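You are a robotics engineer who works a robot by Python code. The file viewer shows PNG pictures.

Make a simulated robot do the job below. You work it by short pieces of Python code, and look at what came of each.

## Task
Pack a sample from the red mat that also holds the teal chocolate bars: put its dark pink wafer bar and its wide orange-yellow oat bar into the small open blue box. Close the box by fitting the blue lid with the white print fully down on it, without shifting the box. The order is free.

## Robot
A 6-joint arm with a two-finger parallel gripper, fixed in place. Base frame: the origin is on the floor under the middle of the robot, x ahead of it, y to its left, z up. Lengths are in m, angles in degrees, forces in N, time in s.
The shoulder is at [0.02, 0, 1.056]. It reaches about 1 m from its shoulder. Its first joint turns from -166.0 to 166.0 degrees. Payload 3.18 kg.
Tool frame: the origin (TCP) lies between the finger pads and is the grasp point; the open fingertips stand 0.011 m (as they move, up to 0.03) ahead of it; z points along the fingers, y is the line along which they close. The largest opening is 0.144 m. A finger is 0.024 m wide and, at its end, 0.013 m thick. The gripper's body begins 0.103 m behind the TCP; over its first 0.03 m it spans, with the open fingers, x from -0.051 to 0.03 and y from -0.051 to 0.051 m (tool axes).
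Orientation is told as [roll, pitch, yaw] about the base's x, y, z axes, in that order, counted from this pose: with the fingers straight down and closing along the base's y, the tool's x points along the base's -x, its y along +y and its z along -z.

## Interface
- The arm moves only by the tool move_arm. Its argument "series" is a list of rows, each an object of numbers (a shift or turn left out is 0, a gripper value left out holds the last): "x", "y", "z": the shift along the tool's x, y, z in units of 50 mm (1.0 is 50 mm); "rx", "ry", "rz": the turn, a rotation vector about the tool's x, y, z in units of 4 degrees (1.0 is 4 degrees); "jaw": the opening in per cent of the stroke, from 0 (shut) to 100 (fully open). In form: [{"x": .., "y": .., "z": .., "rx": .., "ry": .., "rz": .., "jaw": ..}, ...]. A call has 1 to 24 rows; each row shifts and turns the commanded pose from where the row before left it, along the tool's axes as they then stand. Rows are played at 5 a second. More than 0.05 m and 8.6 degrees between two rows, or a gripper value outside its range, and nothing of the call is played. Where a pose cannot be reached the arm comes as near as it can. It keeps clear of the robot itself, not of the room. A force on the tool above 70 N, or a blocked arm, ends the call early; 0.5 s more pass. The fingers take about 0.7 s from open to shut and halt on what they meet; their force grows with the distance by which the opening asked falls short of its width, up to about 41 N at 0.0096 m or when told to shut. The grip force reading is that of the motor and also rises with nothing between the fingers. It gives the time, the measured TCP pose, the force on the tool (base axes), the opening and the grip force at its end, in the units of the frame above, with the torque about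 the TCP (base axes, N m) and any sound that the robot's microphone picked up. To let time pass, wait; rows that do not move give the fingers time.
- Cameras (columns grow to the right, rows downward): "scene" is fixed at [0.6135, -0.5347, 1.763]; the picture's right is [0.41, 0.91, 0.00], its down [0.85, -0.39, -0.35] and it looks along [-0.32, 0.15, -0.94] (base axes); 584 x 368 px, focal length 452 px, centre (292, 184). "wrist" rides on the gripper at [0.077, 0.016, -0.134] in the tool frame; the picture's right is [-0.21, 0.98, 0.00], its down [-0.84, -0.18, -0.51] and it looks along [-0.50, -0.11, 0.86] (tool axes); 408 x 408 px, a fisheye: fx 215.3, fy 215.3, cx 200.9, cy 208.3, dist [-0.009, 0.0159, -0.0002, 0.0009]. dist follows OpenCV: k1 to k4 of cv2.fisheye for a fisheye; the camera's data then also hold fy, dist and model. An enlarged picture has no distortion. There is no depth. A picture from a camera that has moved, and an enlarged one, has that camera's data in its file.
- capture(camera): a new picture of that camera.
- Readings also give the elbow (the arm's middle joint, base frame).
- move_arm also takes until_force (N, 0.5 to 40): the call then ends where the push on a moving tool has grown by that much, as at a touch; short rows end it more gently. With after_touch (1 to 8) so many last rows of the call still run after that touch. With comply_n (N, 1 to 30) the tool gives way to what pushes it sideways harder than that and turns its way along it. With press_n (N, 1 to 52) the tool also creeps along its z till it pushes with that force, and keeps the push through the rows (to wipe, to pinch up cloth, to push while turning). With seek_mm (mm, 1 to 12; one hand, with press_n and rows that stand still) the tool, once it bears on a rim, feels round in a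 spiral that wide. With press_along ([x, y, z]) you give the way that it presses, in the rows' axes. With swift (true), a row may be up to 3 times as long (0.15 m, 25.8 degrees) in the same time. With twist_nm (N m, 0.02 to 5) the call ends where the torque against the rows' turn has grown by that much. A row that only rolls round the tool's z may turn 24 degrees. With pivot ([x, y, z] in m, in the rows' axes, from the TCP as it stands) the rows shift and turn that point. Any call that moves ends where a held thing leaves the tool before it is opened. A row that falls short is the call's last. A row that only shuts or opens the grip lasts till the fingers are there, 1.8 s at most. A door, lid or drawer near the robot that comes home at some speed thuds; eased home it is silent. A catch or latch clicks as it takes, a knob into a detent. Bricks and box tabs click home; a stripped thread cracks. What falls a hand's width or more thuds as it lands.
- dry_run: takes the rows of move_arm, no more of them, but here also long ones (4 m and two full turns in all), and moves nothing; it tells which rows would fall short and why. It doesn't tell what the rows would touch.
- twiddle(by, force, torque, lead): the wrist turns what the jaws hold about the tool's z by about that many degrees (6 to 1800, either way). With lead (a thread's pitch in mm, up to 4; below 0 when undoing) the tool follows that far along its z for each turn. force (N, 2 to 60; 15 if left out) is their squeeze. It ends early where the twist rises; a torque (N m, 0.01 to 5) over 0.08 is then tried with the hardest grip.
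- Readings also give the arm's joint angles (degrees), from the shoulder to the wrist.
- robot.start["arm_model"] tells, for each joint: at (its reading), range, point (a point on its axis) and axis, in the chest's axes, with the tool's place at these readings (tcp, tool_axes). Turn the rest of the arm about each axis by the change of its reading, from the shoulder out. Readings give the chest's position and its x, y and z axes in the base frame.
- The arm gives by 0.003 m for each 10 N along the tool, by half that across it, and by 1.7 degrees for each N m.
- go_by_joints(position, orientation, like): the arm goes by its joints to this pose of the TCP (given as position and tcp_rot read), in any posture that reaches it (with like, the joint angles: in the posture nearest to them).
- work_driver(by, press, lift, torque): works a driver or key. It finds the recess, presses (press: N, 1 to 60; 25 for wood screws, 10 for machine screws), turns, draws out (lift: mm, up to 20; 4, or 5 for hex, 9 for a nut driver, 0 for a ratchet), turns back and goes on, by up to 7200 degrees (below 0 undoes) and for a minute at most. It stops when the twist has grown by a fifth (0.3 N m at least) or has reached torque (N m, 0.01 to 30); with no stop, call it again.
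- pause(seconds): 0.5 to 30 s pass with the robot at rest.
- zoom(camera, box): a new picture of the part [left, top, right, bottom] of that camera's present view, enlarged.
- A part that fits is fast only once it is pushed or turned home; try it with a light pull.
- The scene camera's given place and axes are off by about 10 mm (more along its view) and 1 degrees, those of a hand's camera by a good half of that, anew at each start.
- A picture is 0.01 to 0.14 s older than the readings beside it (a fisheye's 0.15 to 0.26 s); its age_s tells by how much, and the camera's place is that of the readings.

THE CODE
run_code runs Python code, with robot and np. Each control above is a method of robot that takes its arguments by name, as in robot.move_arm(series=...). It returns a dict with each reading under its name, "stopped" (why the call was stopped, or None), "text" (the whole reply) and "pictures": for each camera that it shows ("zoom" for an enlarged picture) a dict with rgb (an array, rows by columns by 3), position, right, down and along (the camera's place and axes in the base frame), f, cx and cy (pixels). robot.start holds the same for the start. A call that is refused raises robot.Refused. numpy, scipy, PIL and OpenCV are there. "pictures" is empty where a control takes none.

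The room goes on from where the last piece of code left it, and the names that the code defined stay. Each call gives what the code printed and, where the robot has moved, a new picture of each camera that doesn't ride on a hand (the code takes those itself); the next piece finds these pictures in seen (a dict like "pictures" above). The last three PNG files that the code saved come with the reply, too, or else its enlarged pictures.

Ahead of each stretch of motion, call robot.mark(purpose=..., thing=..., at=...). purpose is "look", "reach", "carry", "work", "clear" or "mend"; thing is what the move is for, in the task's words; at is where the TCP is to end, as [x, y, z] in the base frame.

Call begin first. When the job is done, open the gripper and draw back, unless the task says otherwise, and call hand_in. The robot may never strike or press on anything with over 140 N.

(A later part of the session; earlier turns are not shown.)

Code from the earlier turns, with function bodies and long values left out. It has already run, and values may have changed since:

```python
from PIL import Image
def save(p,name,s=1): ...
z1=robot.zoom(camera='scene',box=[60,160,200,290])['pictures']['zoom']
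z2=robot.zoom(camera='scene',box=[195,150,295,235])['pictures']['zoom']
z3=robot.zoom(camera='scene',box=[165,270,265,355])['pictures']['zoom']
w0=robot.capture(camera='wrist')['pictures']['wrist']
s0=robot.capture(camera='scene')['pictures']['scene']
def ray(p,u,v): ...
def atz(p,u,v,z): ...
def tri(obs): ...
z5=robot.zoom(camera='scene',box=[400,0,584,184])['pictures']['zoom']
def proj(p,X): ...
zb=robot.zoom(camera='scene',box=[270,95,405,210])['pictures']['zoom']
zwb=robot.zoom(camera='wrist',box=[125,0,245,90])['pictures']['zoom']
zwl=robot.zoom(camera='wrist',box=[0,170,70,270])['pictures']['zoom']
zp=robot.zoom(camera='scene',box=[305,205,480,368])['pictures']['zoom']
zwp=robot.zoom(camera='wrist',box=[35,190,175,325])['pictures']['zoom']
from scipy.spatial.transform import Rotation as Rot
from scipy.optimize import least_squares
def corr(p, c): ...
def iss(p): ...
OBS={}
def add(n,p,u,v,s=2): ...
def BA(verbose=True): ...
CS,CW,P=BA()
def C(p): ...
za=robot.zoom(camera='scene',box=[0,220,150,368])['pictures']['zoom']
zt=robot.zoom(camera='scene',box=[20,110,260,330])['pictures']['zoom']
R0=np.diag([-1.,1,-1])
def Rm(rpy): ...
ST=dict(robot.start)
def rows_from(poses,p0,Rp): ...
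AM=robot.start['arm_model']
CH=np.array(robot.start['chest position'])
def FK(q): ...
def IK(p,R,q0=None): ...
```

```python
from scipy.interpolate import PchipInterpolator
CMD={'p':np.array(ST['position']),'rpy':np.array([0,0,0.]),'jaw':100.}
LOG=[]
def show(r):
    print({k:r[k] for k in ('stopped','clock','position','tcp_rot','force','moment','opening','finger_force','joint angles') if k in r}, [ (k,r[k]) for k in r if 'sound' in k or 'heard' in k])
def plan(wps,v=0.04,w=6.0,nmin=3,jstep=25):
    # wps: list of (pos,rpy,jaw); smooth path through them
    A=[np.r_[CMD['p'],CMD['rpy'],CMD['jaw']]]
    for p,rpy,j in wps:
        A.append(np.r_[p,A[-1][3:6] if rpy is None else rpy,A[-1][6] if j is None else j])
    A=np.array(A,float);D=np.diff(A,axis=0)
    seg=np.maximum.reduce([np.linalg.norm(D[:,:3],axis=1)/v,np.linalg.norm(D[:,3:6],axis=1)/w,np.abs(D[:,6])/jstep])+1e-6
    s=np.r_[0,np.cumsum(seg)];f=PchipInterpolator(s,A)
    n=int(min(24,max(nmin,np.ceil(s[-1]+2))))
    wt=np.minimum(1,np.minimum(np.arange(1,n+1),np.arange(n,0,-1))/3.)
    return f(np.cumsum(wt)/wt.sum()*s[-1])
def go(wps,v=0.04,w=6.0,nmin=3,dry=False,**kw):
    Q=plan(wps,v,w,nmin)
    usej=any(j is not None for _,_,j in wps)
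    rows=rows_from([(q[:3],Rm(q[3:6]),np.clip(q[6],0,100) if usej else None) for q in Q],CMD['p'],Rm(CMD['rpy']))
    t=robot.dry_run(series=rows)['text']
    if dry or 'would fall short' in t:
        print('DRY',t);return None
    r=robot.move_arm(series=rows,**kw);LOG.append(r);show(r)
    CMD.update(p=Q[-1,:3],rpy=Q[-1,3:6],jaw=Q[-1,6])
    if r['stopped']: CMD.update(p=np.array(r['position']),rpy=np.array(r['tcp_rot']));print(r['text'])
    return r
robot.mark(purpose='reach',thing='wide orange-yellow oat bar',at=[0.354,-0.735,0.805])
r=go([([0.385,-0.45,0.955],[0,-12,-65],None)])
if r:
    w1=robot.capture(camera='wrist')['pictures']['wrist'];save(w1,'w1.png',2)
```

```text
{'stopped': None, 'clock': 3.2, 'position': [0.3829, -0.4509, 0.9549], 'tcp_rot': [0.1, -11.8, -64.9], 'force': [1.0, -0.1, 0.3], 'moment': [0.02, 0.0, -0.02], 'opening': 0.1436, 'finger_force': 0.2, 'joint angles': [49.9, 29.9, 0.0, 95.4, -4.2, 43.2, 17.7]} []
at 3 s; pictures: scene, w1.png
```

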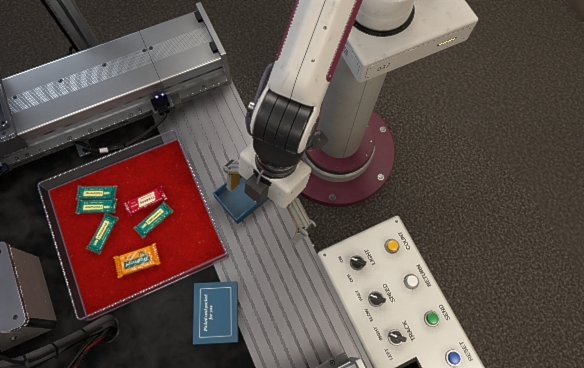

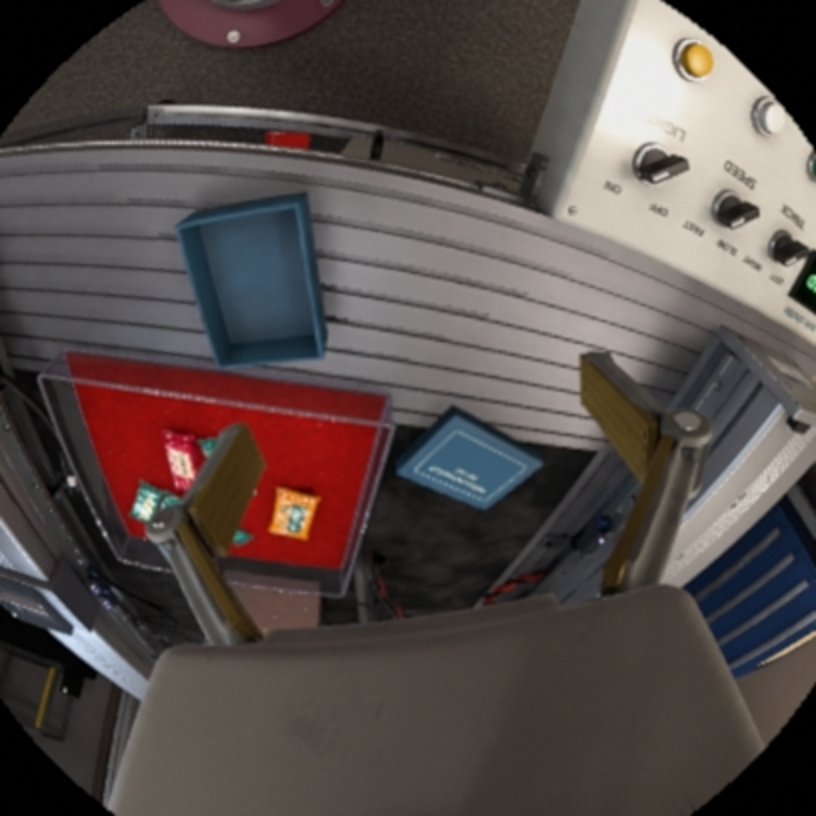

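```python
def Z(cam,box,name=None):
    z=robot.zoom(camera=cam,box=[int(round(b)) for b in box])['pictures']['zoom']
    if name: save(z,name+'.png',2)
    return z
a_box=Z('wrist',[80,90,175,190],'a_box')
a_lid=Z('wrist',[194,190,276,270],'a_lid')
a_bars=Z('wrist',[70,200,170,280],'a_bars')
a_pan=Z('wrist',[270,15,395,125])
a_fl=Z('wrist',[70,200,145,290]);a_fr=Z('wrist',[280,165,365,250])
a_bolt=Z('wrist',[100,0,180,40])
```

```text
at 3 s; pictures: a_box.png, a_lid.png, a_bars.png
```

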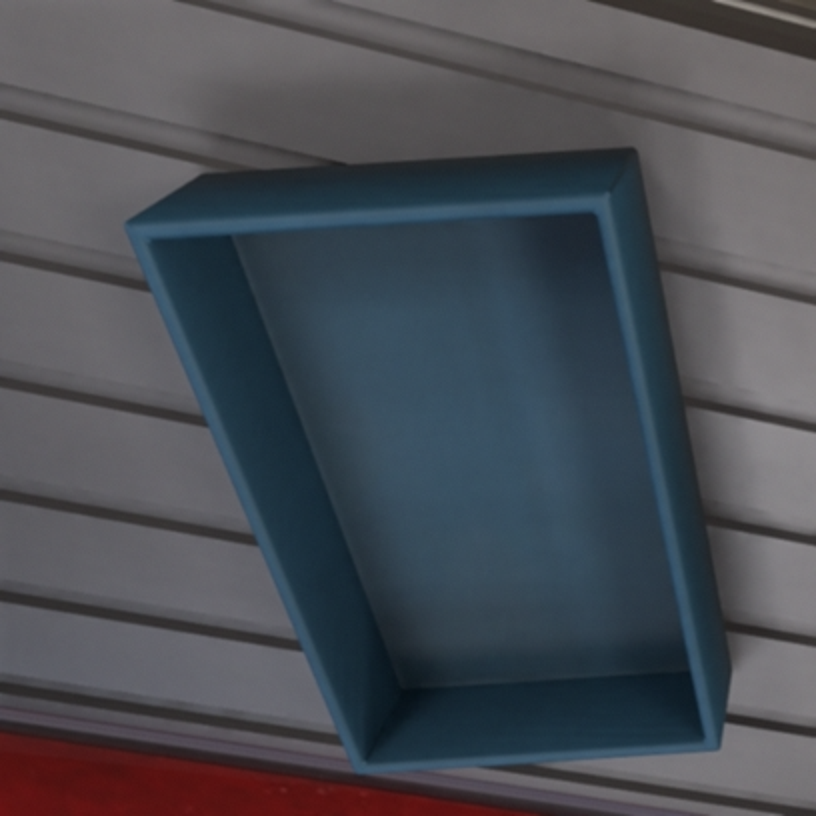

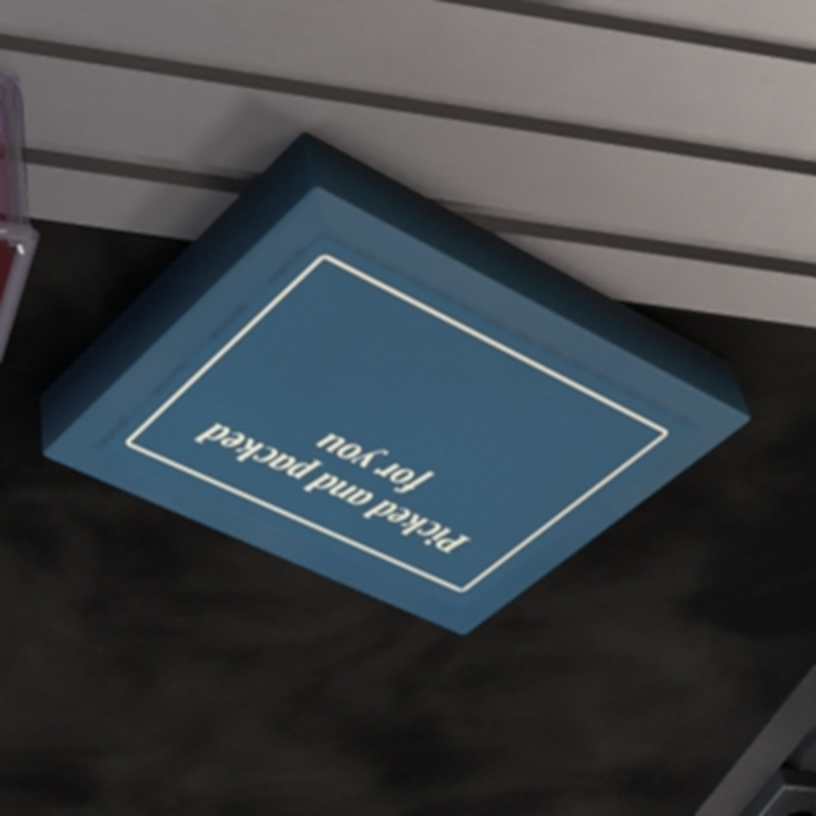

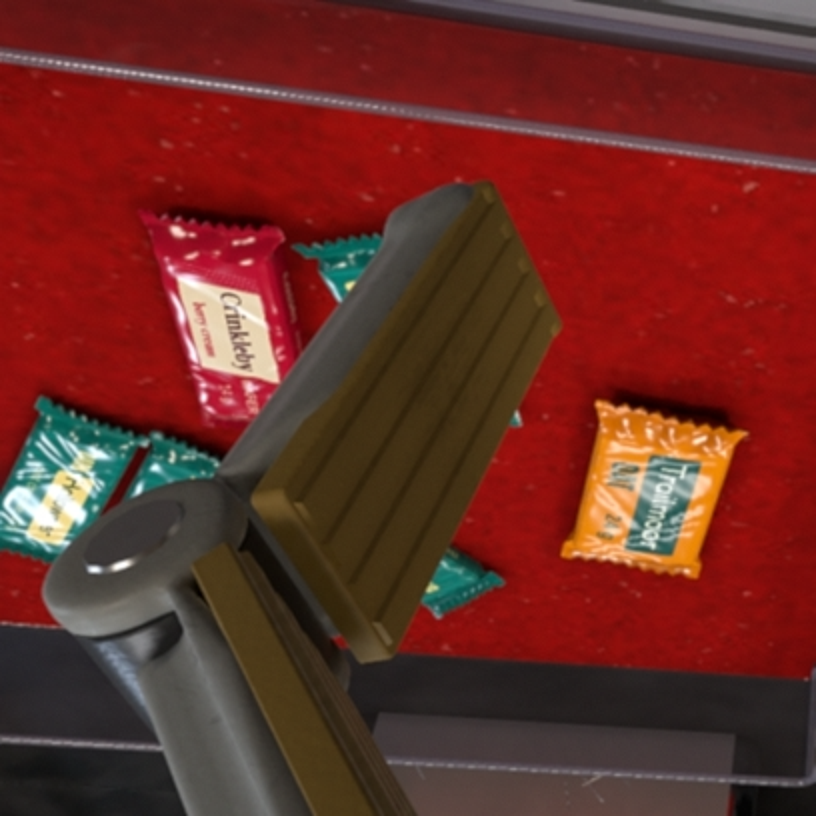

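```python
save(a_pan,'a_pan.png',2);save(z2,'z2.png',2);save(a_bolt,'a_bolt.png',2)
```

```text
at 3 s; pictures: a_pan.png, z2.png, a_bolt.png
```

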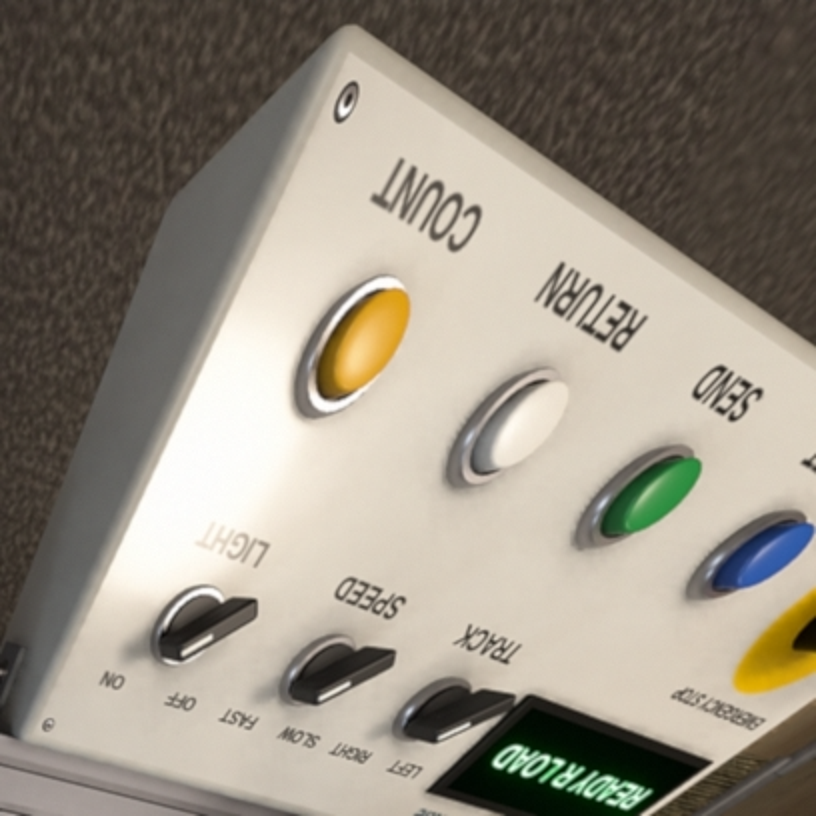

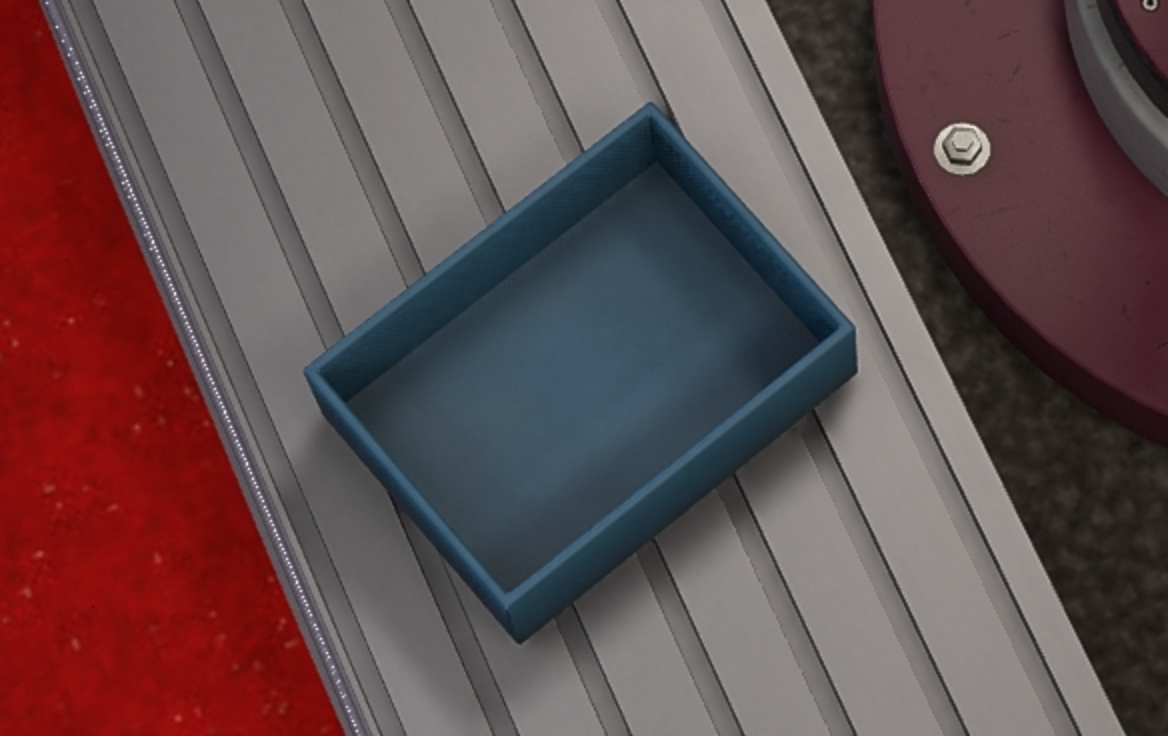

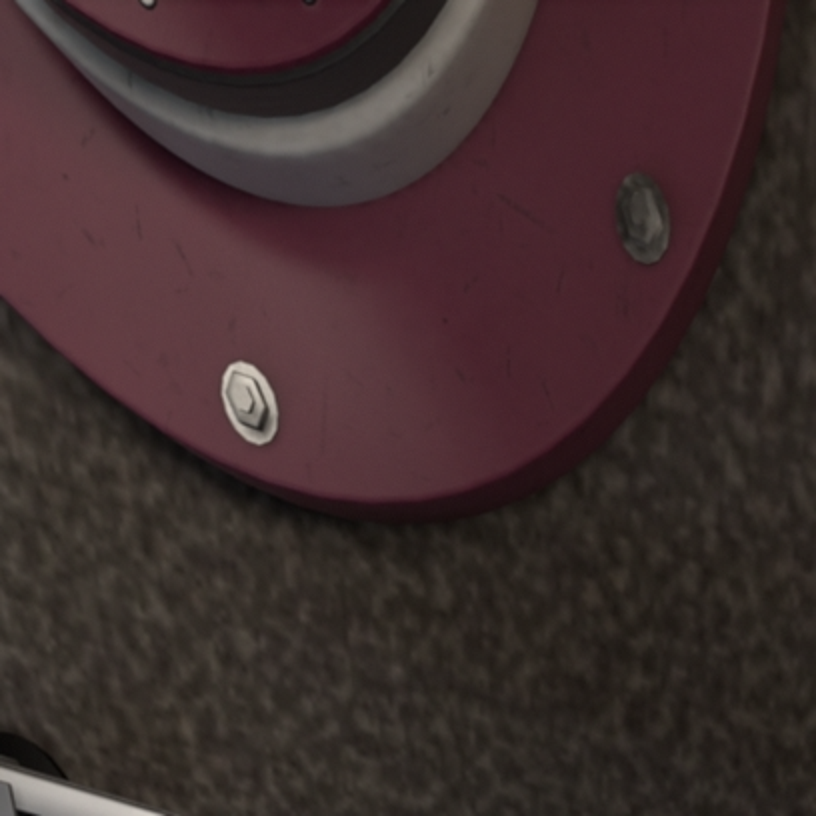

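```python
add('b2',a_bolt,249,403);add('b3',a_bolt,642,217)
add('ps1',a_pan,48,724);add('ps2',a_pan,346,102)
for n,a,b in [('xA',(304,372),(358,773)),('xB',(652,101),(125,224)),('xC',(855,325),(609,194)),('xD',(504,609),(720,750)),('iA',(319,374),(367,762)),('iB',(651,114),(147,239)),('iC',(840,325),(597,212)),('iD',(506,593),(705,738)),('uC',(857,372),(637,148)),('uD',(521,644),(731,672)),('fA',(348,401),(401,688))]:
    add(n,z2,*a);add(n,a_box,*b)
for n,a,b in [('l_tl',(405,116),(43,454)),('l_tr',(774,99),(316,186)),('l_bl',(393,643),(465,636)),('lf_tl',(456,166),(127,442)),('lf_tr',(722,151),(325,256)),('lf_bl',(449,583),(463,591))]:
    add(n,z3,*a);add(n,a_lid,*b)
add('l_br',a_lid,751,418);add('lf_br',a_lid,668,433)
add('lu_br',a_lid,729,363);add('lu_br',zwl,201,688);add('lu_br',z3,787,622)
for n,a,b in [('o1',(364,234),(597,402)),('o2',(379,292),(747,432)),('o3',(258,335),(698,578)),('o4',(245,275),(561,556)),('p1',(381,73),(140,213)),('p2',(398,111),(284,231))]:
    add(n,z1,*a,s=1);add(n,a_bars,*b)
CS,CW,P=BA()
for ks in (['xA','xB','xC','xD'],['iA','iB','iC','iD'],['l_tl','l_tr','l_br','l_bl'],['o1','o2','o3','o4']):
    L=np.array([P[k] for k in ks]);print(ks,L.mean(0),np.linalg.norm(L-np.roll(L,1,0),axis=1))
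save(a_fl,'a_fl.png',2);save(a_fr,'a_fr.png',2)
```

```text
scene [ 0.0312  0.0018 -0.0146] [-0.7092  0.4091 -0.7925] sd [0.0028 0.0059 0.0054] [0.1301 0.0851 0.0942]
wrist [ 0.0065  0.0041 -0.0357] [ 0.2787  0.774  -0.7967] sd [0.0019 0.0031 0.0065] [0.1012 0.0754 0.1093] [-0.0063  0.2196  0.0453]
ps1 [ 0.4947 -0.3608  0.8268] [1.1, 0.6, 0.8, 0.7]
ps2 [ 0.4909 -0.1865  0.8266] [1.1, 2.5, 0.5]
green [ 0.6999 -0.2179  0.8341] [0.4, 0.5]
blue [ 0.7821 -0.2158  0.8338] [0.2, 0.4]
lf_br [ 0.5672 -0.5995  0.8308] [0.7, 1.4, 1.1]
l_br [ 0.5832 -0.5925  0.8304] [0.3, 1.2, 1.0]
xA [ 0.2789 -0.5286  0.848 ] [0.4, 0.4]
xB [ 0.2461 -0.4214  0.8483] [0.0, 0.0]
xC [ 0.3235 -0.3976  0.8489] [1.0, 0.8]
xD [ 0.3562 -0.5052  0.8478] [0.4, 0.5]
iA [ 0.2808 -0.5254  0.8476] [0.3, 0.3]
iB [ 0.2493 -0.423   0.8483] [0.1, 0.0]
iC [ 0.3217 -0.401   0.8482] [0.9, 0.7]
iD [ 0.3525 -0.5033  0.8471] [0.6, 0.6]
uC [ 0.3235 -0.398   0.8132] [0.5, 0.5]
uD [ 0.3563 -0.5046  0.8149] [0.4, 0.5]
fA [ 0.2814 -0.5215  0.8226] [0.4, 0.4]
l_tl [ 0.4416 -0.6319  0.8311] [0.0, 0.0]
l_tr [ 0.4728 -0.5507  0.8304] [0.4, 0.5]
l_bl [ 0.5517 -0.674   0.8316] [0.1, 0.1]
lf_tl [ 0.4574 -0.6248  0.8312] [0.1, 0.1]
lf_tr [ 0.4796 -0.5662  0.8317] [0.1, 0.1]
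lf_bl [ 0.5447 -0.658   0.8318] [0.1, 0.1]
lu_br [ 0.5827 -0.5924  0.8145] [1.3, 0.8, 0.2]
o1 [ 0.3292 -0.678   0.8333] [0.1, 0.1]
o2 [ 0.3748 -0.6812  0.8351] [1.0, 1.3]
o3 [ 0.3685 -0.7719  0.8309] [0.4, 0.6]
o4 [ 0.322  -0.7685  0.8296] [0.2, 0.3]
p1 [ 0.2109 -0.6268  0.8297] [0.2, 0.1]
p2 [ 0.2464 -0.6244  0.8313] [0.5, 0.4]
b1 [-0.1965 -0.1098  0.0453] [1.0]
b2 [-0.0063 -0.2196  0.0453] [1.0, 1.8, 0.4]
b3 [ 0.184  -0.1098  0.0453] [0.6, 0.7, 0.4]
b4 [0.184  0.1098 0.0453] [0.9, 0.8]
b5 [-0.0063  0.2196  0.0453] [0.8, 2.0]
['xA', 'xB', 'xC', 'xD'] [ 0.3012 -0.4632  0.8482] [0.0807 0.1121 0.081  0.1125]
['iA', 'iB', 'iC', 'iD'] [ 0.3011 -0.4632  0.8478] [0.075  0.1071 0.0757 0.1068]
['l_tl', 'l_tr', 'l_br', 'l_bl'] [ 0.5123 -0.6123  0.8309] [0.1179 0.0871 0.118  0.0874]
['o1', 'o2', 'o3', 'o4'] [ 0.3486 -0.7249  0.8323] [0.0909 0.0458 0.091  0.0467]
at 3 s; pictures: a_fl.png, a_fr.png
```

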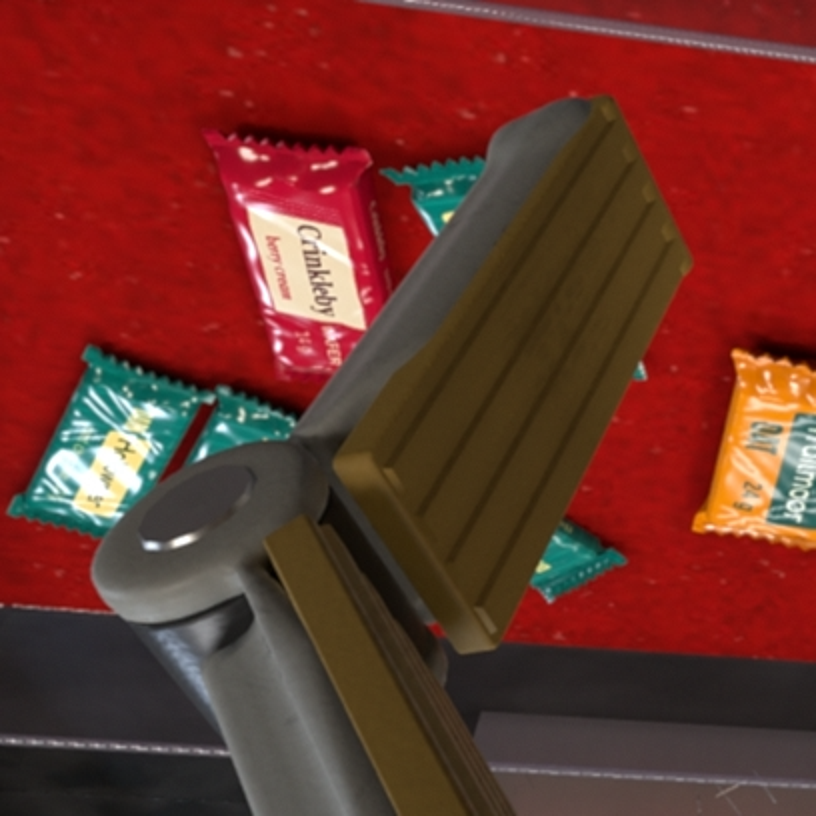

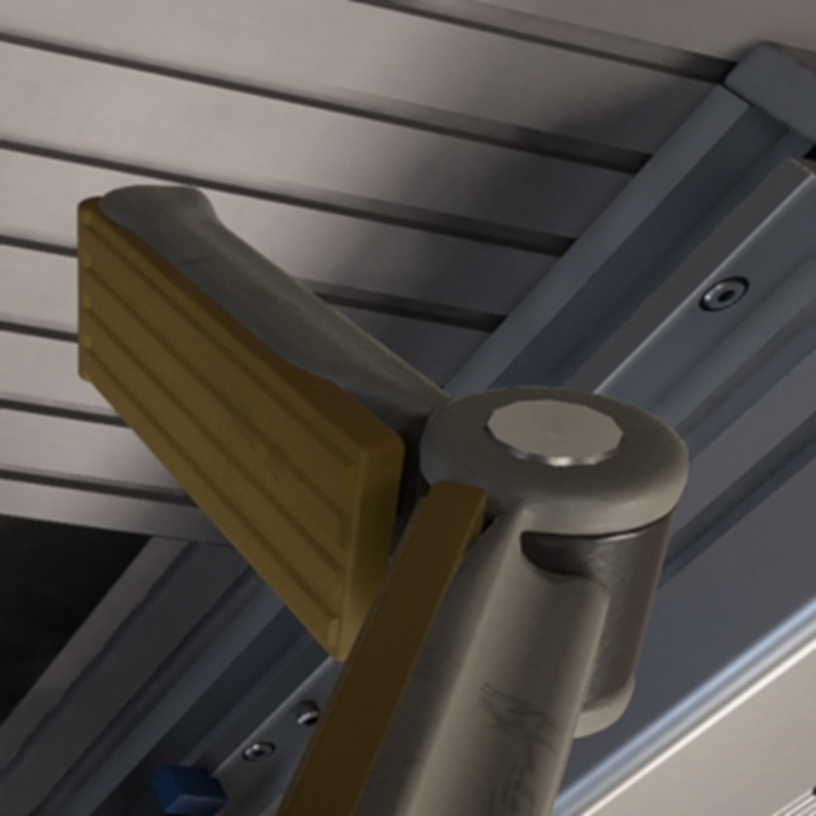

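```python
def totool(p,r):
    R=Rm(r['tcp_rot']);q=dict(p);q['position']=R.T@(p['position']-np.array(r['position']))
    for k in ('right','down','along'): q[k]=R.T@p[k]
    return q
for p,r in ((w0,robot.start),(w1,LOG[0])):
    t=totool(p,r);print([t[k] for k in ('position','right','down','along')])
print(FK(LOG[0]['joint angles'])[0],LOG[0]['position'],LOG[0]['chest position'],LOG[0]['chest axes'])
tl,tr=totool(a_fl,LOG[0]),totool(a_fr,LOG[0])
FING=[(tl,-1,1,0,609,96),(tl,-1,-1,0,693,265),(tr,1,1,0,79,203),(tr,1,-1,0,79,377),(tl,-1,1,1,369,453),(tl,-1,-1,1,497,646),(tr,1,1,1,362,452),(tr,1,-1,1,340,660)]
def fres(cw,g):
    r=[[(g[0]-0.012)/0.001,(g[1]-0.011)/0.0007,(g[3]-0.0718)/0.0005]]
    for p,sy,sx,b,u,v in FING:
        r.append((proj(corr(p,cw),[sx*g[0],sy*g[3],g[2] if b else g[1]])[0]-[u/2,v/2])/1.5)
    return np.concatenate(r)
s=least_squares(lambda x:np.r_[fres(x[:6],x[6:]),x[:3]/0.02,x[3:6]/0.03],np.r_[np.zeros(6),0.012,0.011,-0.04,0.0718])
print(s.x[:3],np.degrees(s.x[3:6]),s.x[6:],s.fun.round(1));sd=np.sqrt(np.diag(np.linalg.inv(s.jac.T@s.jac)));print(sd[:3],np.degrees(sd[3:6]))
```

```text
[array([ 0.0779,  0.0146, -0.1323]), array([-0.2096,  0.9778,  0.0021]), array([-0.843 , -0.1796, -0.5069]), array([-0.4954, -0.1081,  0.862 ])]
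[array([ 0.0757,  0.0171, -0.1333]), array([-0.2086,  0.978 , -0.0027]), array([-0.842 , -0.1809, -0.5083]), array([-0.4975, -0.1038,  0.8612])]
[ 0.383  -0.4527  0.9551] [0.3829, -0.4509, 0.9549] [0.0, -0.0008, 1.0565] [[1.0, 0.0, 0.0], [0.0, 1.0, 0.0], [0.0, 0.0, 1.0]]
[-0.0062  0.0015 -0.013 ] [ 2.2242 -0.1631  0.3902] [ 0.0114  0.011  -0.0467  0.0718] [-0.6  0.   0.   0.9 -0.  -1.8 -1.2  0.6  0.8  1.2 -1.1  1.3 -0.4 -0.7
  1.7 -0.8 -1.5 -0.5  1.4 -0.3  0.1 -0.7  1.3 -0.1  0.2]
[0.0009 0.0009 0.0014] [0.2849 0.2944 0.0945]
at 3 s; pictures: none, as the robot has not moved
```

```python
from scipy.sparse import lil_matrix
def key(p): return tuple(np.round(p['position'],4))
PC={}
def BA(fw=0.5,verbose=True,ps=0.001,rs=0.15,hor=()):
    global PC
    names=[n for n in OBS if not (n[0]=='b' and n[1].isdigit()) and len(OBS[n])>1]
    keys=sorted({key(p) for n in OBS for p,_,_ in OBS[n] if not iss(p)})
    n0=21+6*len(keys)
    x0=np.concatenate([np.zeros(12),[0.0,0.218,0.04,0,0],[0.012,0.011,-0.045,0.0718],np.zeros(6*len(keys))]+[tri(OBS[n])[0] for n in names])
    pics={id(p):p for n in OBS for p,_,_ in OBS[n]}
    def res(x,show=False):
        cs,cw=x[:6],x[6:12];r=[cs[:3]/np.array([.01,.01,.02]),cs[3:]/0.0175,cw[:3]/np.array([.005,.005,.01]),cw[3:]/0.012,[x[12]/0.01,x[15]/0.001,x[16]/0.1]]
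        f=fres(cw,x[17:21]);r+=[f[:3],f[3:]*fw]
        pc={k:x[21+6*i:27+6*i] for i,k in enumerate(keys)}
        for k in keys: r+=[pc[k][:3]/ps,pc[k][3:]/np.radians(rs)]
        Q={i:(corr(p,cs) if iss(p) else corr(p,cw+pc[key(p)])) for i,p in pics.items()}
        P={n:x[n0+3*i:n0+3+3*i] for i,n in enumerate(names)}
        for i,a in enumerate([-150,-90,-30,30,90]):
            P['b%d'%(i+1)]=np.array([x[12]+x[13]*np.cos(np.radians(a+x[16])),x[15]+x[13]*np.sin(np.radians(a+x[16])),x[14]])
        for g in hor:
            zz=np.array([P[k][2] for k in g]);r.append((zz-zz.mean())/0.0005)
        for n in P:
            es=[]
            for p,u,v in OBS[n]:
                e=(proj(Q[id(p)],P[n])[0]-[u,v])/(1.5 if n in('green','blue') or n[0] in 'oufp' and n[:2]!='ps' else 0.6)
                r.append(e);es.append(round(float(np.linalg.norm(e)),1))
            if show and verbose: print(n,P[n],es)
        if show:
            print('fing',x[17:21],f.round(1))
            for k in keys: print(np.array(k),pc[k][:3],np.degrees(pc[k][3:]))
        return (P,pc) if show else np.concatenate(r)
    s=least_squares(res,x0,x_scale='jac')
    sd=np.sqrt(np.diag(np.linalg.inv(s.jac.T@s.jac)))
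    print('cost',s.cost,len(s.fun)-len(x0))
    print('scene',s.x[:3],np.degrees(s.x[3:6]),'sd',sd[:3],np.degrees(sd[3:6]));print('wrist',s.x[6:9],np.degrees(s.x[9:12]),'sd',sd[6:9],np.degrees(sd[9:12]),s.x[12:17])
    P,PC=res(s.x,True)
    return s.x[:6],s.x[6:12],P
def C(p): return corr(p,CS if iss(p) else CW+PC.get(key(p),0))
HOR=[['xA','xB','xC','xD'],['lf_tl','lf_tr','lf_br','lf_bl'],['uC','lu_br']]
CS,CW,P=BA(hor=HOR)
```

```text
cost 54.37373773362721 87
scene [0.0055 0.0079 0.0164] [-0.6264  1.2301 -0.5815] sd [0.0019 0.0024 0.0044] [0.139  0.0975 0.1079]
wrist [-0.0084 -0.0029 -0.013 ] [0.7004 0.6016 0.1794] sd [0.0005 0.0006 0.0015] [0.1494 0.1342 0.1077] [-0.0044  0.2173  0.0359 -0.0012 -0.338 ]
ps1 [ 0.4861 -0.3711  0.8055] [0.5, 0.4, 0.7, 1.2]
ps2 [ 0.4833 -0.1981  0.8072] [0.7, 1.2, 1.2]
green [ 0.6896 -0.2318  0.8156] [0.3, 0.4]
blue [ 0.7709 -0.2306  0.8152] [0.5, 0.8]
lf_br [ 0.555  -0.6085  0.8071] [0.5, 0.8, 0.9]
l_br [ 0.5708 -0.6017  0.8068] [0.8, 0.7, 0.9]
xA [ 0.27   -0.5358  0.824 ] [1.0, 0.8]
xB [ 0.238  -0.4296  0.8246] [0.6, 0.5]
xC [ 0.3148 -0.4067  0.8248] [1.6, 0.9]
xD [ 0.3467 -0.5134  0.8241] [0.6, 0.6]
iA [ 0.2717 -0.5328  0.8232] [0.7, 0.6]
iB [ 0.2413 -0.4311  0.8251] [0.6, 0.3]
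iC [ 0.3132 -0.4099  0.8252] [0.9, 0.6]
iD [ 0.343  -0.5115  0.8231] [0.7, 0.6]
uC [ 0.3152 -0.4065  0.7912] [0.3, 0.2]
uD [ 0.3468 -0.5125  0.7912] [0.3, 0.3]
fA [ 0.2725 -0.5287  0.7984] [0.2, 0.2]
l_tl [ 0.4303 -0.6395  0.8061] [0.1, 0.1]
l_tr [ 0.4619 -0.5593  0.8064] [0.8, 0.6]
l_bl [ 0.5392 -0.6822  0.8066] [0.4, 0.4]
lf_tl [ 0.4461 -0.6325  0.8066] [0.4, 0.6]
lf_tr [ 0.4686 -0.5748  0.8074] [0.5, 0.5]
lf_bl [ 0.5324 -0.6662  0.8069] [0.4, 0.4]
lu_br [ 0.5705 -0.6014  0.7913] [1.0, 2.2, 0.7]
o1 [ 0.3186 -0.6843  0.8073] [0.1, 0.1]
o2 [ 0.3635 -0.688   0.8093] [0.7, 0.6]
o3 [ 0.3567 -0.7777  0.804 ] [0.2, 0.2]
o4 [ 0.3106 -0.7739  0.8025] [0.1, 0.1]
p1 [ 0.2017 -0.6325  0.8039] [0.0, 0.0]
p2 [ 0.2369 -0.6305  0.8056] [0.3, 0.2]
b1 [-0.1932 -0.1088  0.0359] [0.9]
b2 [-0.0057 -0.2186  0.0359] [0.6, 0.9, 0.7]
b3 [ 0.1832 -0.111   0.0359] [1.6, 1.0, 0.2]
b4 [0.1845 0.1063 0.0359] [0.7, 0.8]
b5 [-0.0031  0.2161  0.0359] [1.1, 0.6]
fing [ 0.0117  0.011  -0.0457  0.0722] [-0.3  0.1  0.8 -2.2 -2.4 -4.1 -2.7  1.9  0.7  1.1 -0.5  2.2 -0.6  1.
  0.8 -0.8  1.7 -2.8  3.6]
[ 0.3552 -0.352   1.0699] [ 0.0016 -0.0009  0.0016] [ 0.1936  0.1792 -0.3477]
[ 0.3609 -0.0124  1.0888] [ 0.0008 -0.0009 -0.0025] [-0.1956  0.0669  0.0891]
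at 3 s; pictures: none, as the robot has not moved
```

```python
from PIL import ImageDraw
def ov(p,pts,name,s=2,lines=(),col=(0,255,0)):
    im=Image.fromarray(p['rgb']);im=im.resize((im.width*s,im.height*s),Image.BICUBIC);d=ImageDraw.Draw(im)
    if len(pts):
        for u,v in proj(C(p),pts)*s: d.ellipse([u-2,v-2,u+2,v+2],outline=col)
    for L in lines:
        uv=proj(C(p),L)*s;d.line([tuple(a) for a in uv]+[tuple(uv[0])],fill=col)
    im.save(name)
def pads(r,zt=0.011,zb=None):
    R=Rm(r['tcp_rot']);h=r['opening']/2
    return [np.array([[.0117,s*h,zt],[-.0117,s*h,zt],[-.0117,s*h,zt-.057],[.0117,s*h,zt-.057]])@R.T+r['position'] for s in (-1,1)]
a_s=Z('scene',[215,150,330,250]);ov(a_s,[],'a_s.png',3,pads(LOG[0]))
a_s1=Z('scene',[205,145,275,205],'a_s1');a_s2=Z('scene',[270,195,340,255],'a_s2')
```

```text
at 3 s; pictures: a_s.png, a_s1.png, a_s2.png
```

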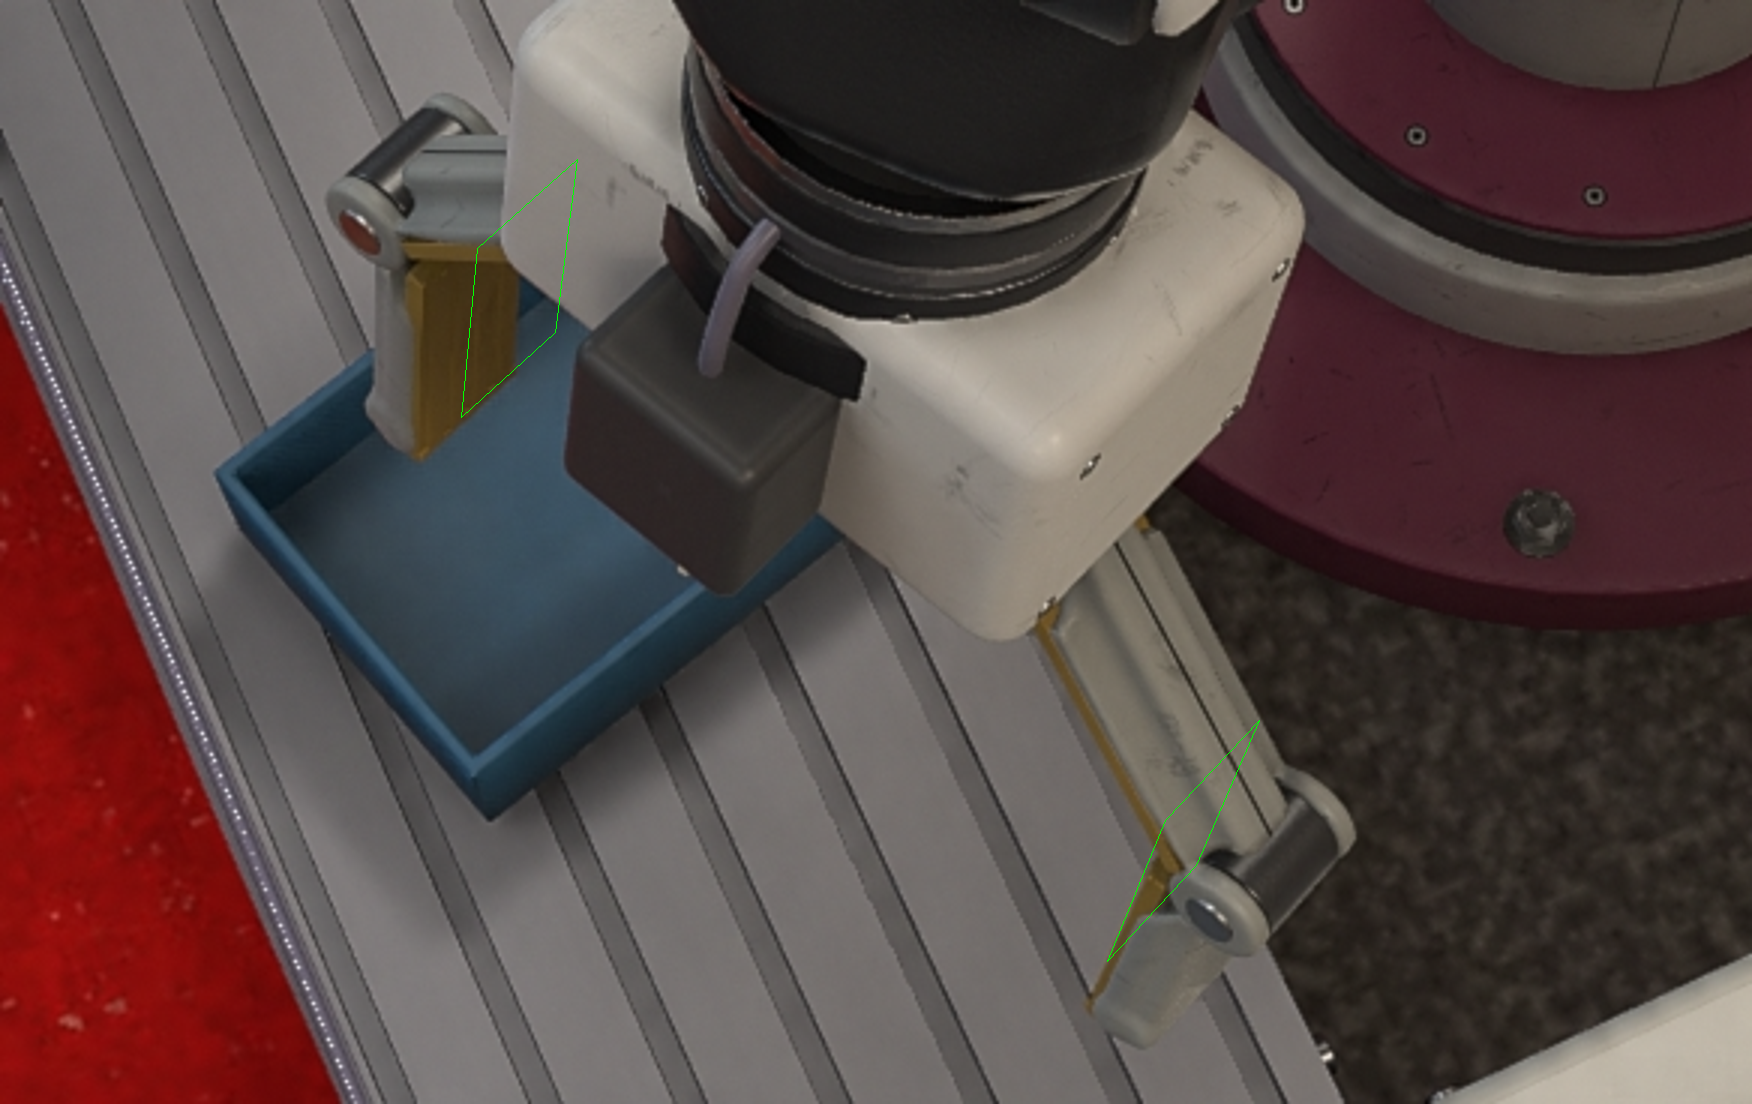

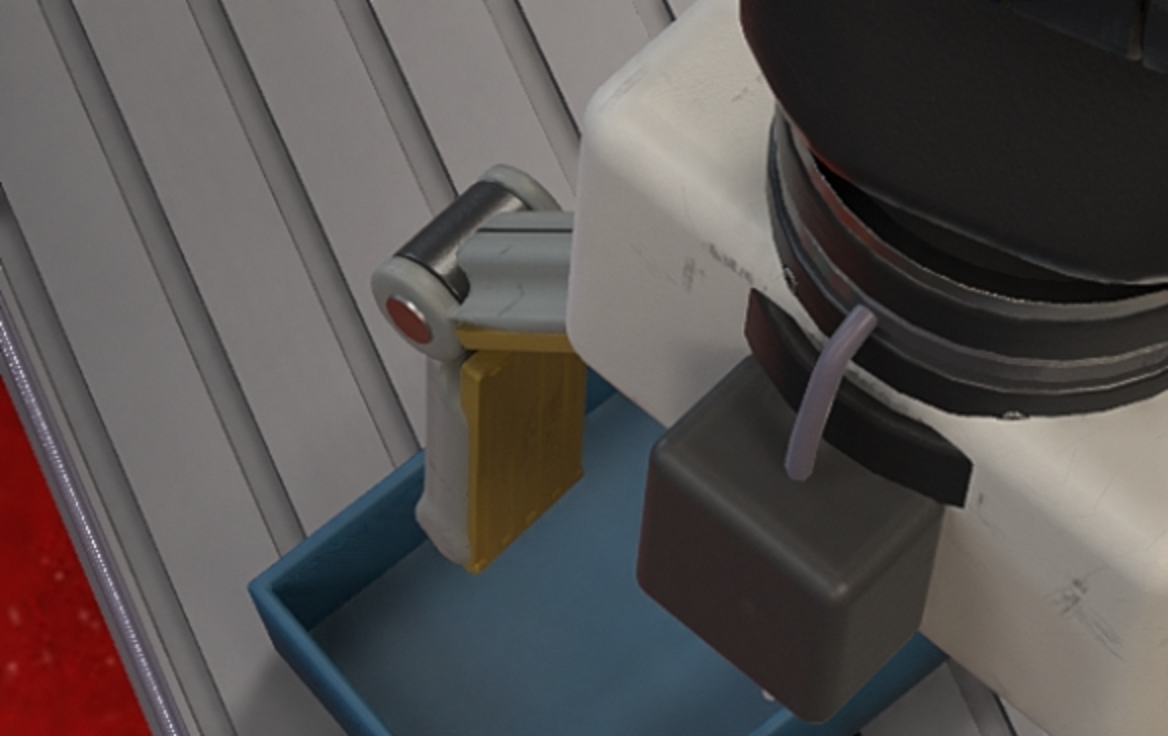

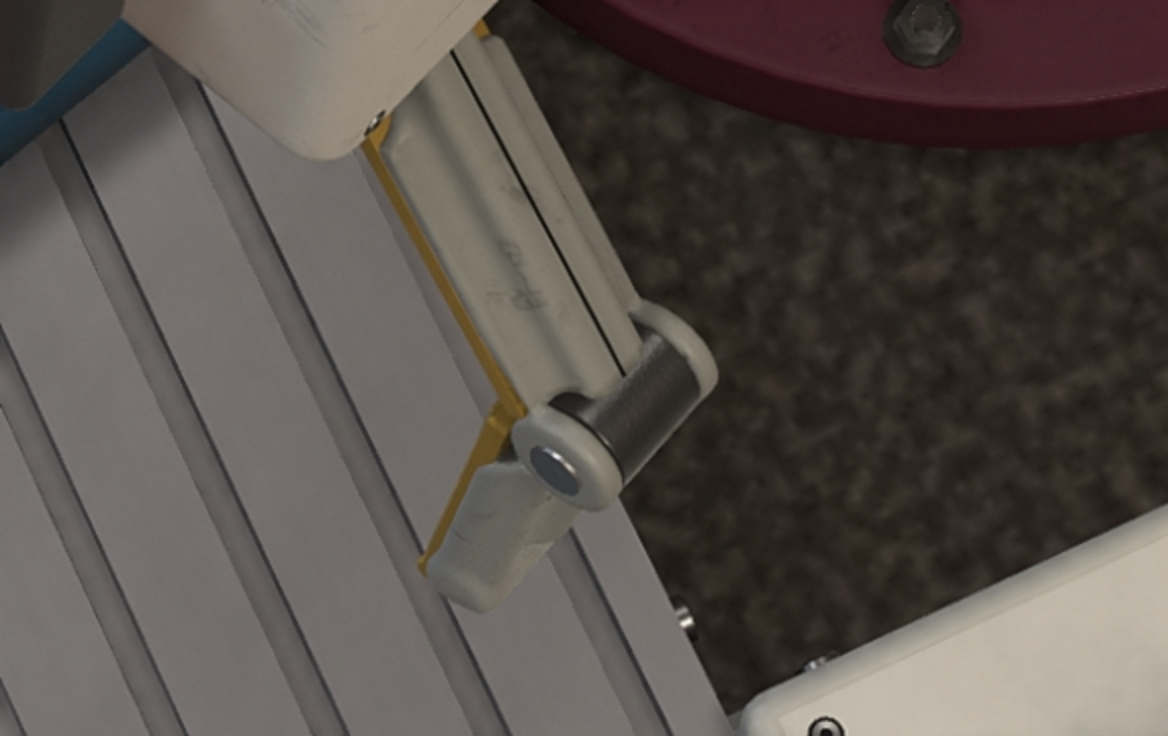

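```python
SF=[(a_s1,LOG[0],-1,-1,0,478,572),(a_s1,LOG[0],-1,1,0,583,475),(a_s1,LOG[0],-1,-1,1,477,378),(a_s2,LOG[0],1,-1,0,419,567),(a_s2,LOG[0],1,-1,1,489,418)]
def fpt(g,sy,sx,b): return np.array([sx*(g[4] if b else g[0]),sy*(g[5] if b else g[3]),g[2] if b else g[1]])
def fs(p,k): q=dict(p);q['f']=p['f']*(1+k);return q
def BA(verbose=True,ps=0.001,rs=0.15,hor=(),fsd=1e-5):
    global PC,G,KF
    names=[n for n in OBS if not (n[0]=='b' and n[1].isdigit()) and len(OBS[n])>1]
    keys=sorted({key(p) for n in OBS for p,_,_ in OBS[n] if not iss(p)})
    n0=25+6*len(keys)
    x0=np.concatenate([np.zeros(12),[0.0,0.218,0.04,0,0],[0.012,0.011,-0.045,0.0718,0.012,0.0718,0,0],np.zeros(6*len(keys))]+[tri(OBS[n])[0] for n in names])
    pics={id(p):p for n in OBS for p,_,_ in OBS[n]}
    def res(x,show=False):
        cs,cw=x[:6],x[6:12];r=[cs[:3]/np.array([.01,.01,.02]),cs[3:]/0.0175,cw[:3]/np.array([.005,.005,.01]),cw[3:]/0.012,[x[12]/0.01,x[15]/0.002,x[16]/0.2]]
        g=x[17:23];ks,kw=x[23:25]
        r.append([(g[0]-0.012)/0.001,(g[1]-0.011)/0.001,(g[3]-0.0718)/0.001,(g[4]-g[0])/0.001,(g[5]-g[3])/0.001,ks/fsd,kw/fsd])
        f=np.concatenate([(proj(fs(corr(p,cw),kw),fpt(g,sy,sx,b))[0]-[u/2,v/2])/3 for p,sy,sx,b,u,v in FING]);r.append(f)
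        f2=np.concatenate([(proj(fs(corr(p,cs),ks),Rm(rr['tcp_rot'])@fpt(g,sy,sx,b)+rr['position'])[0]-[u/2,v/2])/3 for p,rr,sy,sx,b,u,v in SF]);r.append(f2)
        pc={k:x[25+6*i:31+6*i] for i,k in enumerate(keys)}
        for k in keys: r+=[pc[k][:3]/ps,pc[k][3:]/np.radians(rs)]
        Q={i:(fs(corr(p,cs),ks) if iss(p) else fs(corr(p,cw+pc[key(p)]),kw)) for i,p in pics.items()}
        P={n:x[n0+3*i:n0+3+3*i] for i,n in enumerate(names)}
        for i,a in enumerate([-150,-90,-30,30,90]):
            P['b%d'%(i+1)]=np.array([x[12]+x[13]*np.cos(np.radians(a+x[16])),x[15]+x[13]*np.sin(np.radians(a+x[16])),x[14]])
        for gg in hor:
            zz=np.array([P[k][2] for k in gg]);r.append((zz-zz.mean())/0.0005)
        for n in P:
            es=[]
            for p,u,v in OBS[n]:
                e=(proj(Q[id(p)],P[n])[0]-[u,v])/(1.5 if n in('green','blue') or n[0] in 'oufp' and n[:2]!='ps' else 0.6)
                r.append(e);es.append(round(float(np.linalg.norm(e)),1))
            if show and (verbose is True or n in verbose): print(n,P[n],es)
        if show:
            print('fing',g,f.round(1),f2.round(1),'kf',ks,kw)
            for k in keys: print(np.array(k),pc[k][:3],np.degrees(pc[k][3:]))
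        return (P,pc) if show else np.concatenate(r)
    s=least_squares(res,x0,x_scale='jac')
    sd=np.sqrt(np.diag(np.linalg.inv(s.jac.T@s.jac)))
    print('cost',s.cost,len(s.fun)-len(x0))
    print('scene',s.x[:3],np.degrees(s.x[3:6]),'sd',sd[:3],np.degrees(sd[3:6]));print('wrist',s.x[6:9],np.degrees(s.x[9:12]),'sd',sd[6:9],np.degrees(sd[9:12]),s.x[12:17])
    P,PC=res(s.x,True);G=s.x[17:23];KF=s.x[23:25]
    return s.x[:6],s.x[6:12],P
def C(p): return fs(corr(p,CS),KF[0]) if iss(p) else fs(corr(p,CW+PC.get(key(p),0)),KF[1])
CS,CW,P=BA(hor=HOR,verbose=['xA','xC','uC','l_tr','o1','ps1','ps2'],fsd=0.01)
CS,CW,P=BA(hor=HOR,verbose=['xA','xC','uC','l_tr','o1','o2','o3','o4','ps1','ps2'])
```

```text
cost 42.09703296212086 97
scene [0.0107 0.002  0.0232] [-0.6285  1.1988 -0.1096] sd [0.0019 0.0021 0.0065] [0.1484 0.1216 0.1312]
wrist [-0.0076 -0.004  -0.0159] [0.4794 0.3264 0.3211] sd [0.0005 0.0008 0.0014] [0.1574 0.1428 0.1139] [ 0.0021  0.2131  0.0578 -0.003  -0.8179]
ps1 [ 0.4818 -0.3671  0.8133] [0.1, 0.4, 0.4, 0.6]
ps2 [ 0.4805 -0.1971  0.8135] [0.3, 0.3, 0.3]
xA [ 0.2686 -0.5272  0.8331] [1.0, 0.8]
xC [ 0.3136 -0.4009  0.8338] [1.4, 0.8]
uC [ 0.314  -0.4008  0.8007] [0.2, 0.1]
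l_tr [ 0.4568 -0.5518  0.8155] [0.9, 0.7]
o1 [ 0.3152 -0.6734  0.8172] [0.1, 0.1]
fing [ 0.012   0.011  -0.0456  0.0728  0.0119  0.0745] [ 0.2 -0.6 -0.6 -0.8 -0.2  0.9 -0.4  0.4  0.4 -0.3 -0.  -0.   0.1  0.3
 -0.9  1. ] [-0.2 -0.6  0.3 -1.1  0.8 -0.8  0.1  0.7  0.5  1. ] kf 0.004424789336077404 -0.0029771722485752647
[ 0.3552 -0.352   1.0699] [ 0.001  -0.0016 -0.0009] [ 0.1956  0.1358 -0.2748]
[ 0.3609 -0.0124  1.0888] [ 0.0006 -0.0001 -0.001 ] [-0.1281  0.0208  0.0924]
cost 43.01865631705418 97
scene [0.0116 0.0012 0.0277] [-0.6984  1.1427 -0.0947] sd [0.0016 0.002  0.0031] [0.1371 0.1046 0.1286]
wrist [-0.0076 -0.004  -0.0164] [0.4845 0.3115 0.3285] sd [0.0005 0.0007 0.0013] [0.1505 0.1423 0.1138] [ 0.0015  0.2138  0.0538 -0.003  -0.8298]
ps1 [ 0.4818 -0.3674  0.8129] [0.1, 0.3, 0.4, 0.6]
ps2 [ 0.4805 -0.1972  0.8134] [0.5, 0.3, 0.4]
xA [ 0.2687 -0.5274  0.8327] [0.8, 0.6]
xC [ 0.3136 -0.4011  0.8334] [1.3, 0.7]
uC [ 0.314  -0.401   0.8002] [0.2, 0.2]
l_tr [ 0.4568 -0.552   0.8152] [1.0, 0.7]
o1 [ 0.3153 -0.6737  0.8167] [0.2, 0.1]
o2 [ 0.3593 -0.6776  0.8186] [0.6, 0.5]
o3 [ 0.352  -0.7658  0.8137] [0.1, 0.1]
o4 [ 0.3068 -0.7617  0.8123] [0.1, 0.1]
fing [ 0.012   0.011  -0.0457  0.0727  0.0119  0.0745] [ 0.2 -0.6 -0.6 -0.8 -0.2  0.8 -0.4  0.3  0.5 -0.2 -0.  -0.  -0.   0.3
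 -0.9  1. ] [-0.2 -0.6  0.3 -1.2  0.7 -0.8  0.2  0.7  0.6  1. ] kf 1.2390245658303371e-08 -4.3500090008448454e-08
[ 0.3552 -0.352   1.0699] [ 0.0009 -0.0017 -0.0007] [ 0.176   0.1438 -0.2806]
[ 0.3609 -0.0124  1.0888] [ 0.0006  0.     -0.0013] [-0.1063  0.01    0.1056]
at 3 s; pictures: none, as the robot has not moved
```

```python
robot.mark(purpose='reach',thing='wide orange-yellow oat bar',at=[0.334,-0.71,0.84])
r=go([([0.355,-0.59,0.94],[0,-18,-83],72)])
if r:
    w2=robot.capture(camera='wrist')['pictures']['wrist'];ov(w2,np.array(list(P.values())),'w2.png',2)
```

```text
{'stopped': None, 'clock': 5.0, 'position': [0.3536, -0.5899, 0.939], 'tcp_rot': [0.1, -18.2, -83.0], 'force': [0.4, 0.9, -0.2], 'moment': [-0.03, 0.0, -0.01], 'opening': 0.1039, 'finger_force': 0.1, 'joint angles': [57.6, 41.6, 0.0, 78.0, -10.9, 44.4, 32.1]} []
at 5 s; pictures: scene, w2.png
```

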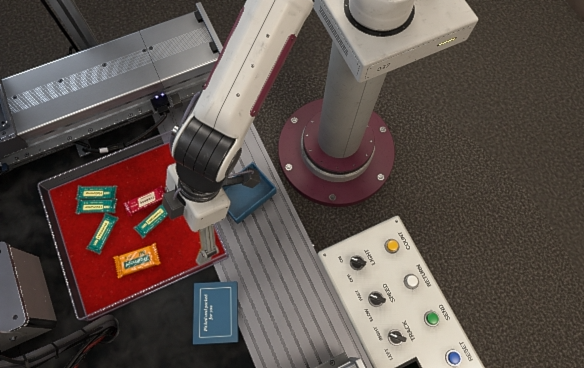

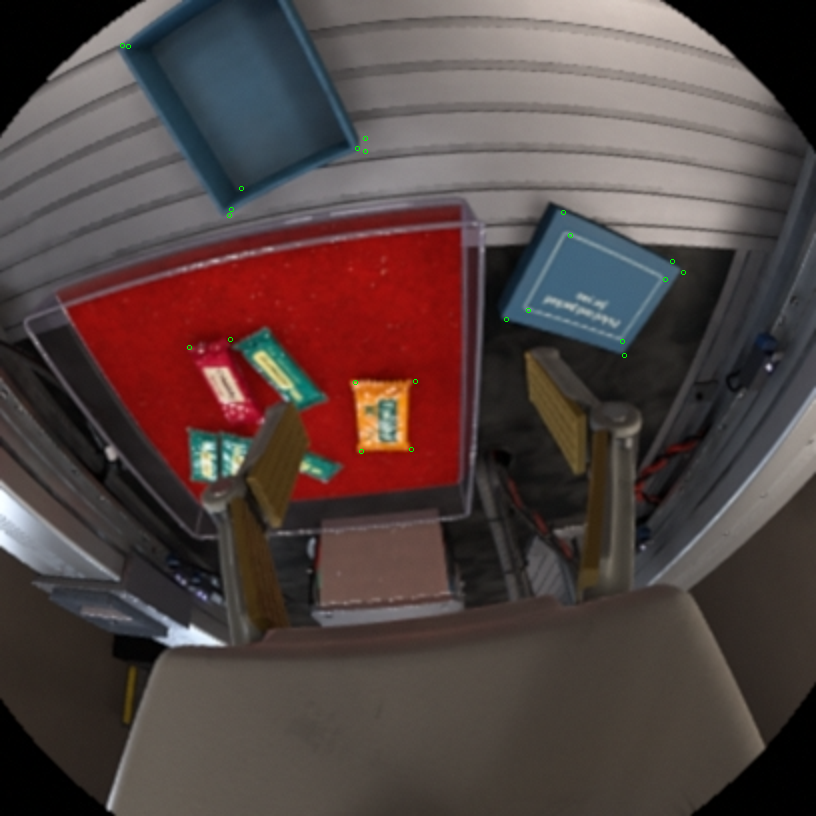

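```python
b_box=Z('wrist',[72,0,182,112],'b_box')
b_lid=Z('wrist',[248,98,345,180],'b_lid')
b_oat=Z('wrist',[160,176,224,240],'b_oat')
b_pink=Z('wrist',[90,155,170,225])
b_fl=Z('wrist',[100,195,165,270]);b_fr=Z('wrist',[255,168,325,243])
b_s=Z('scene',[180,215,245,275])
```

```text
at 5 s; pictures: b_box.png, b_lid.png, b_oat.png
```

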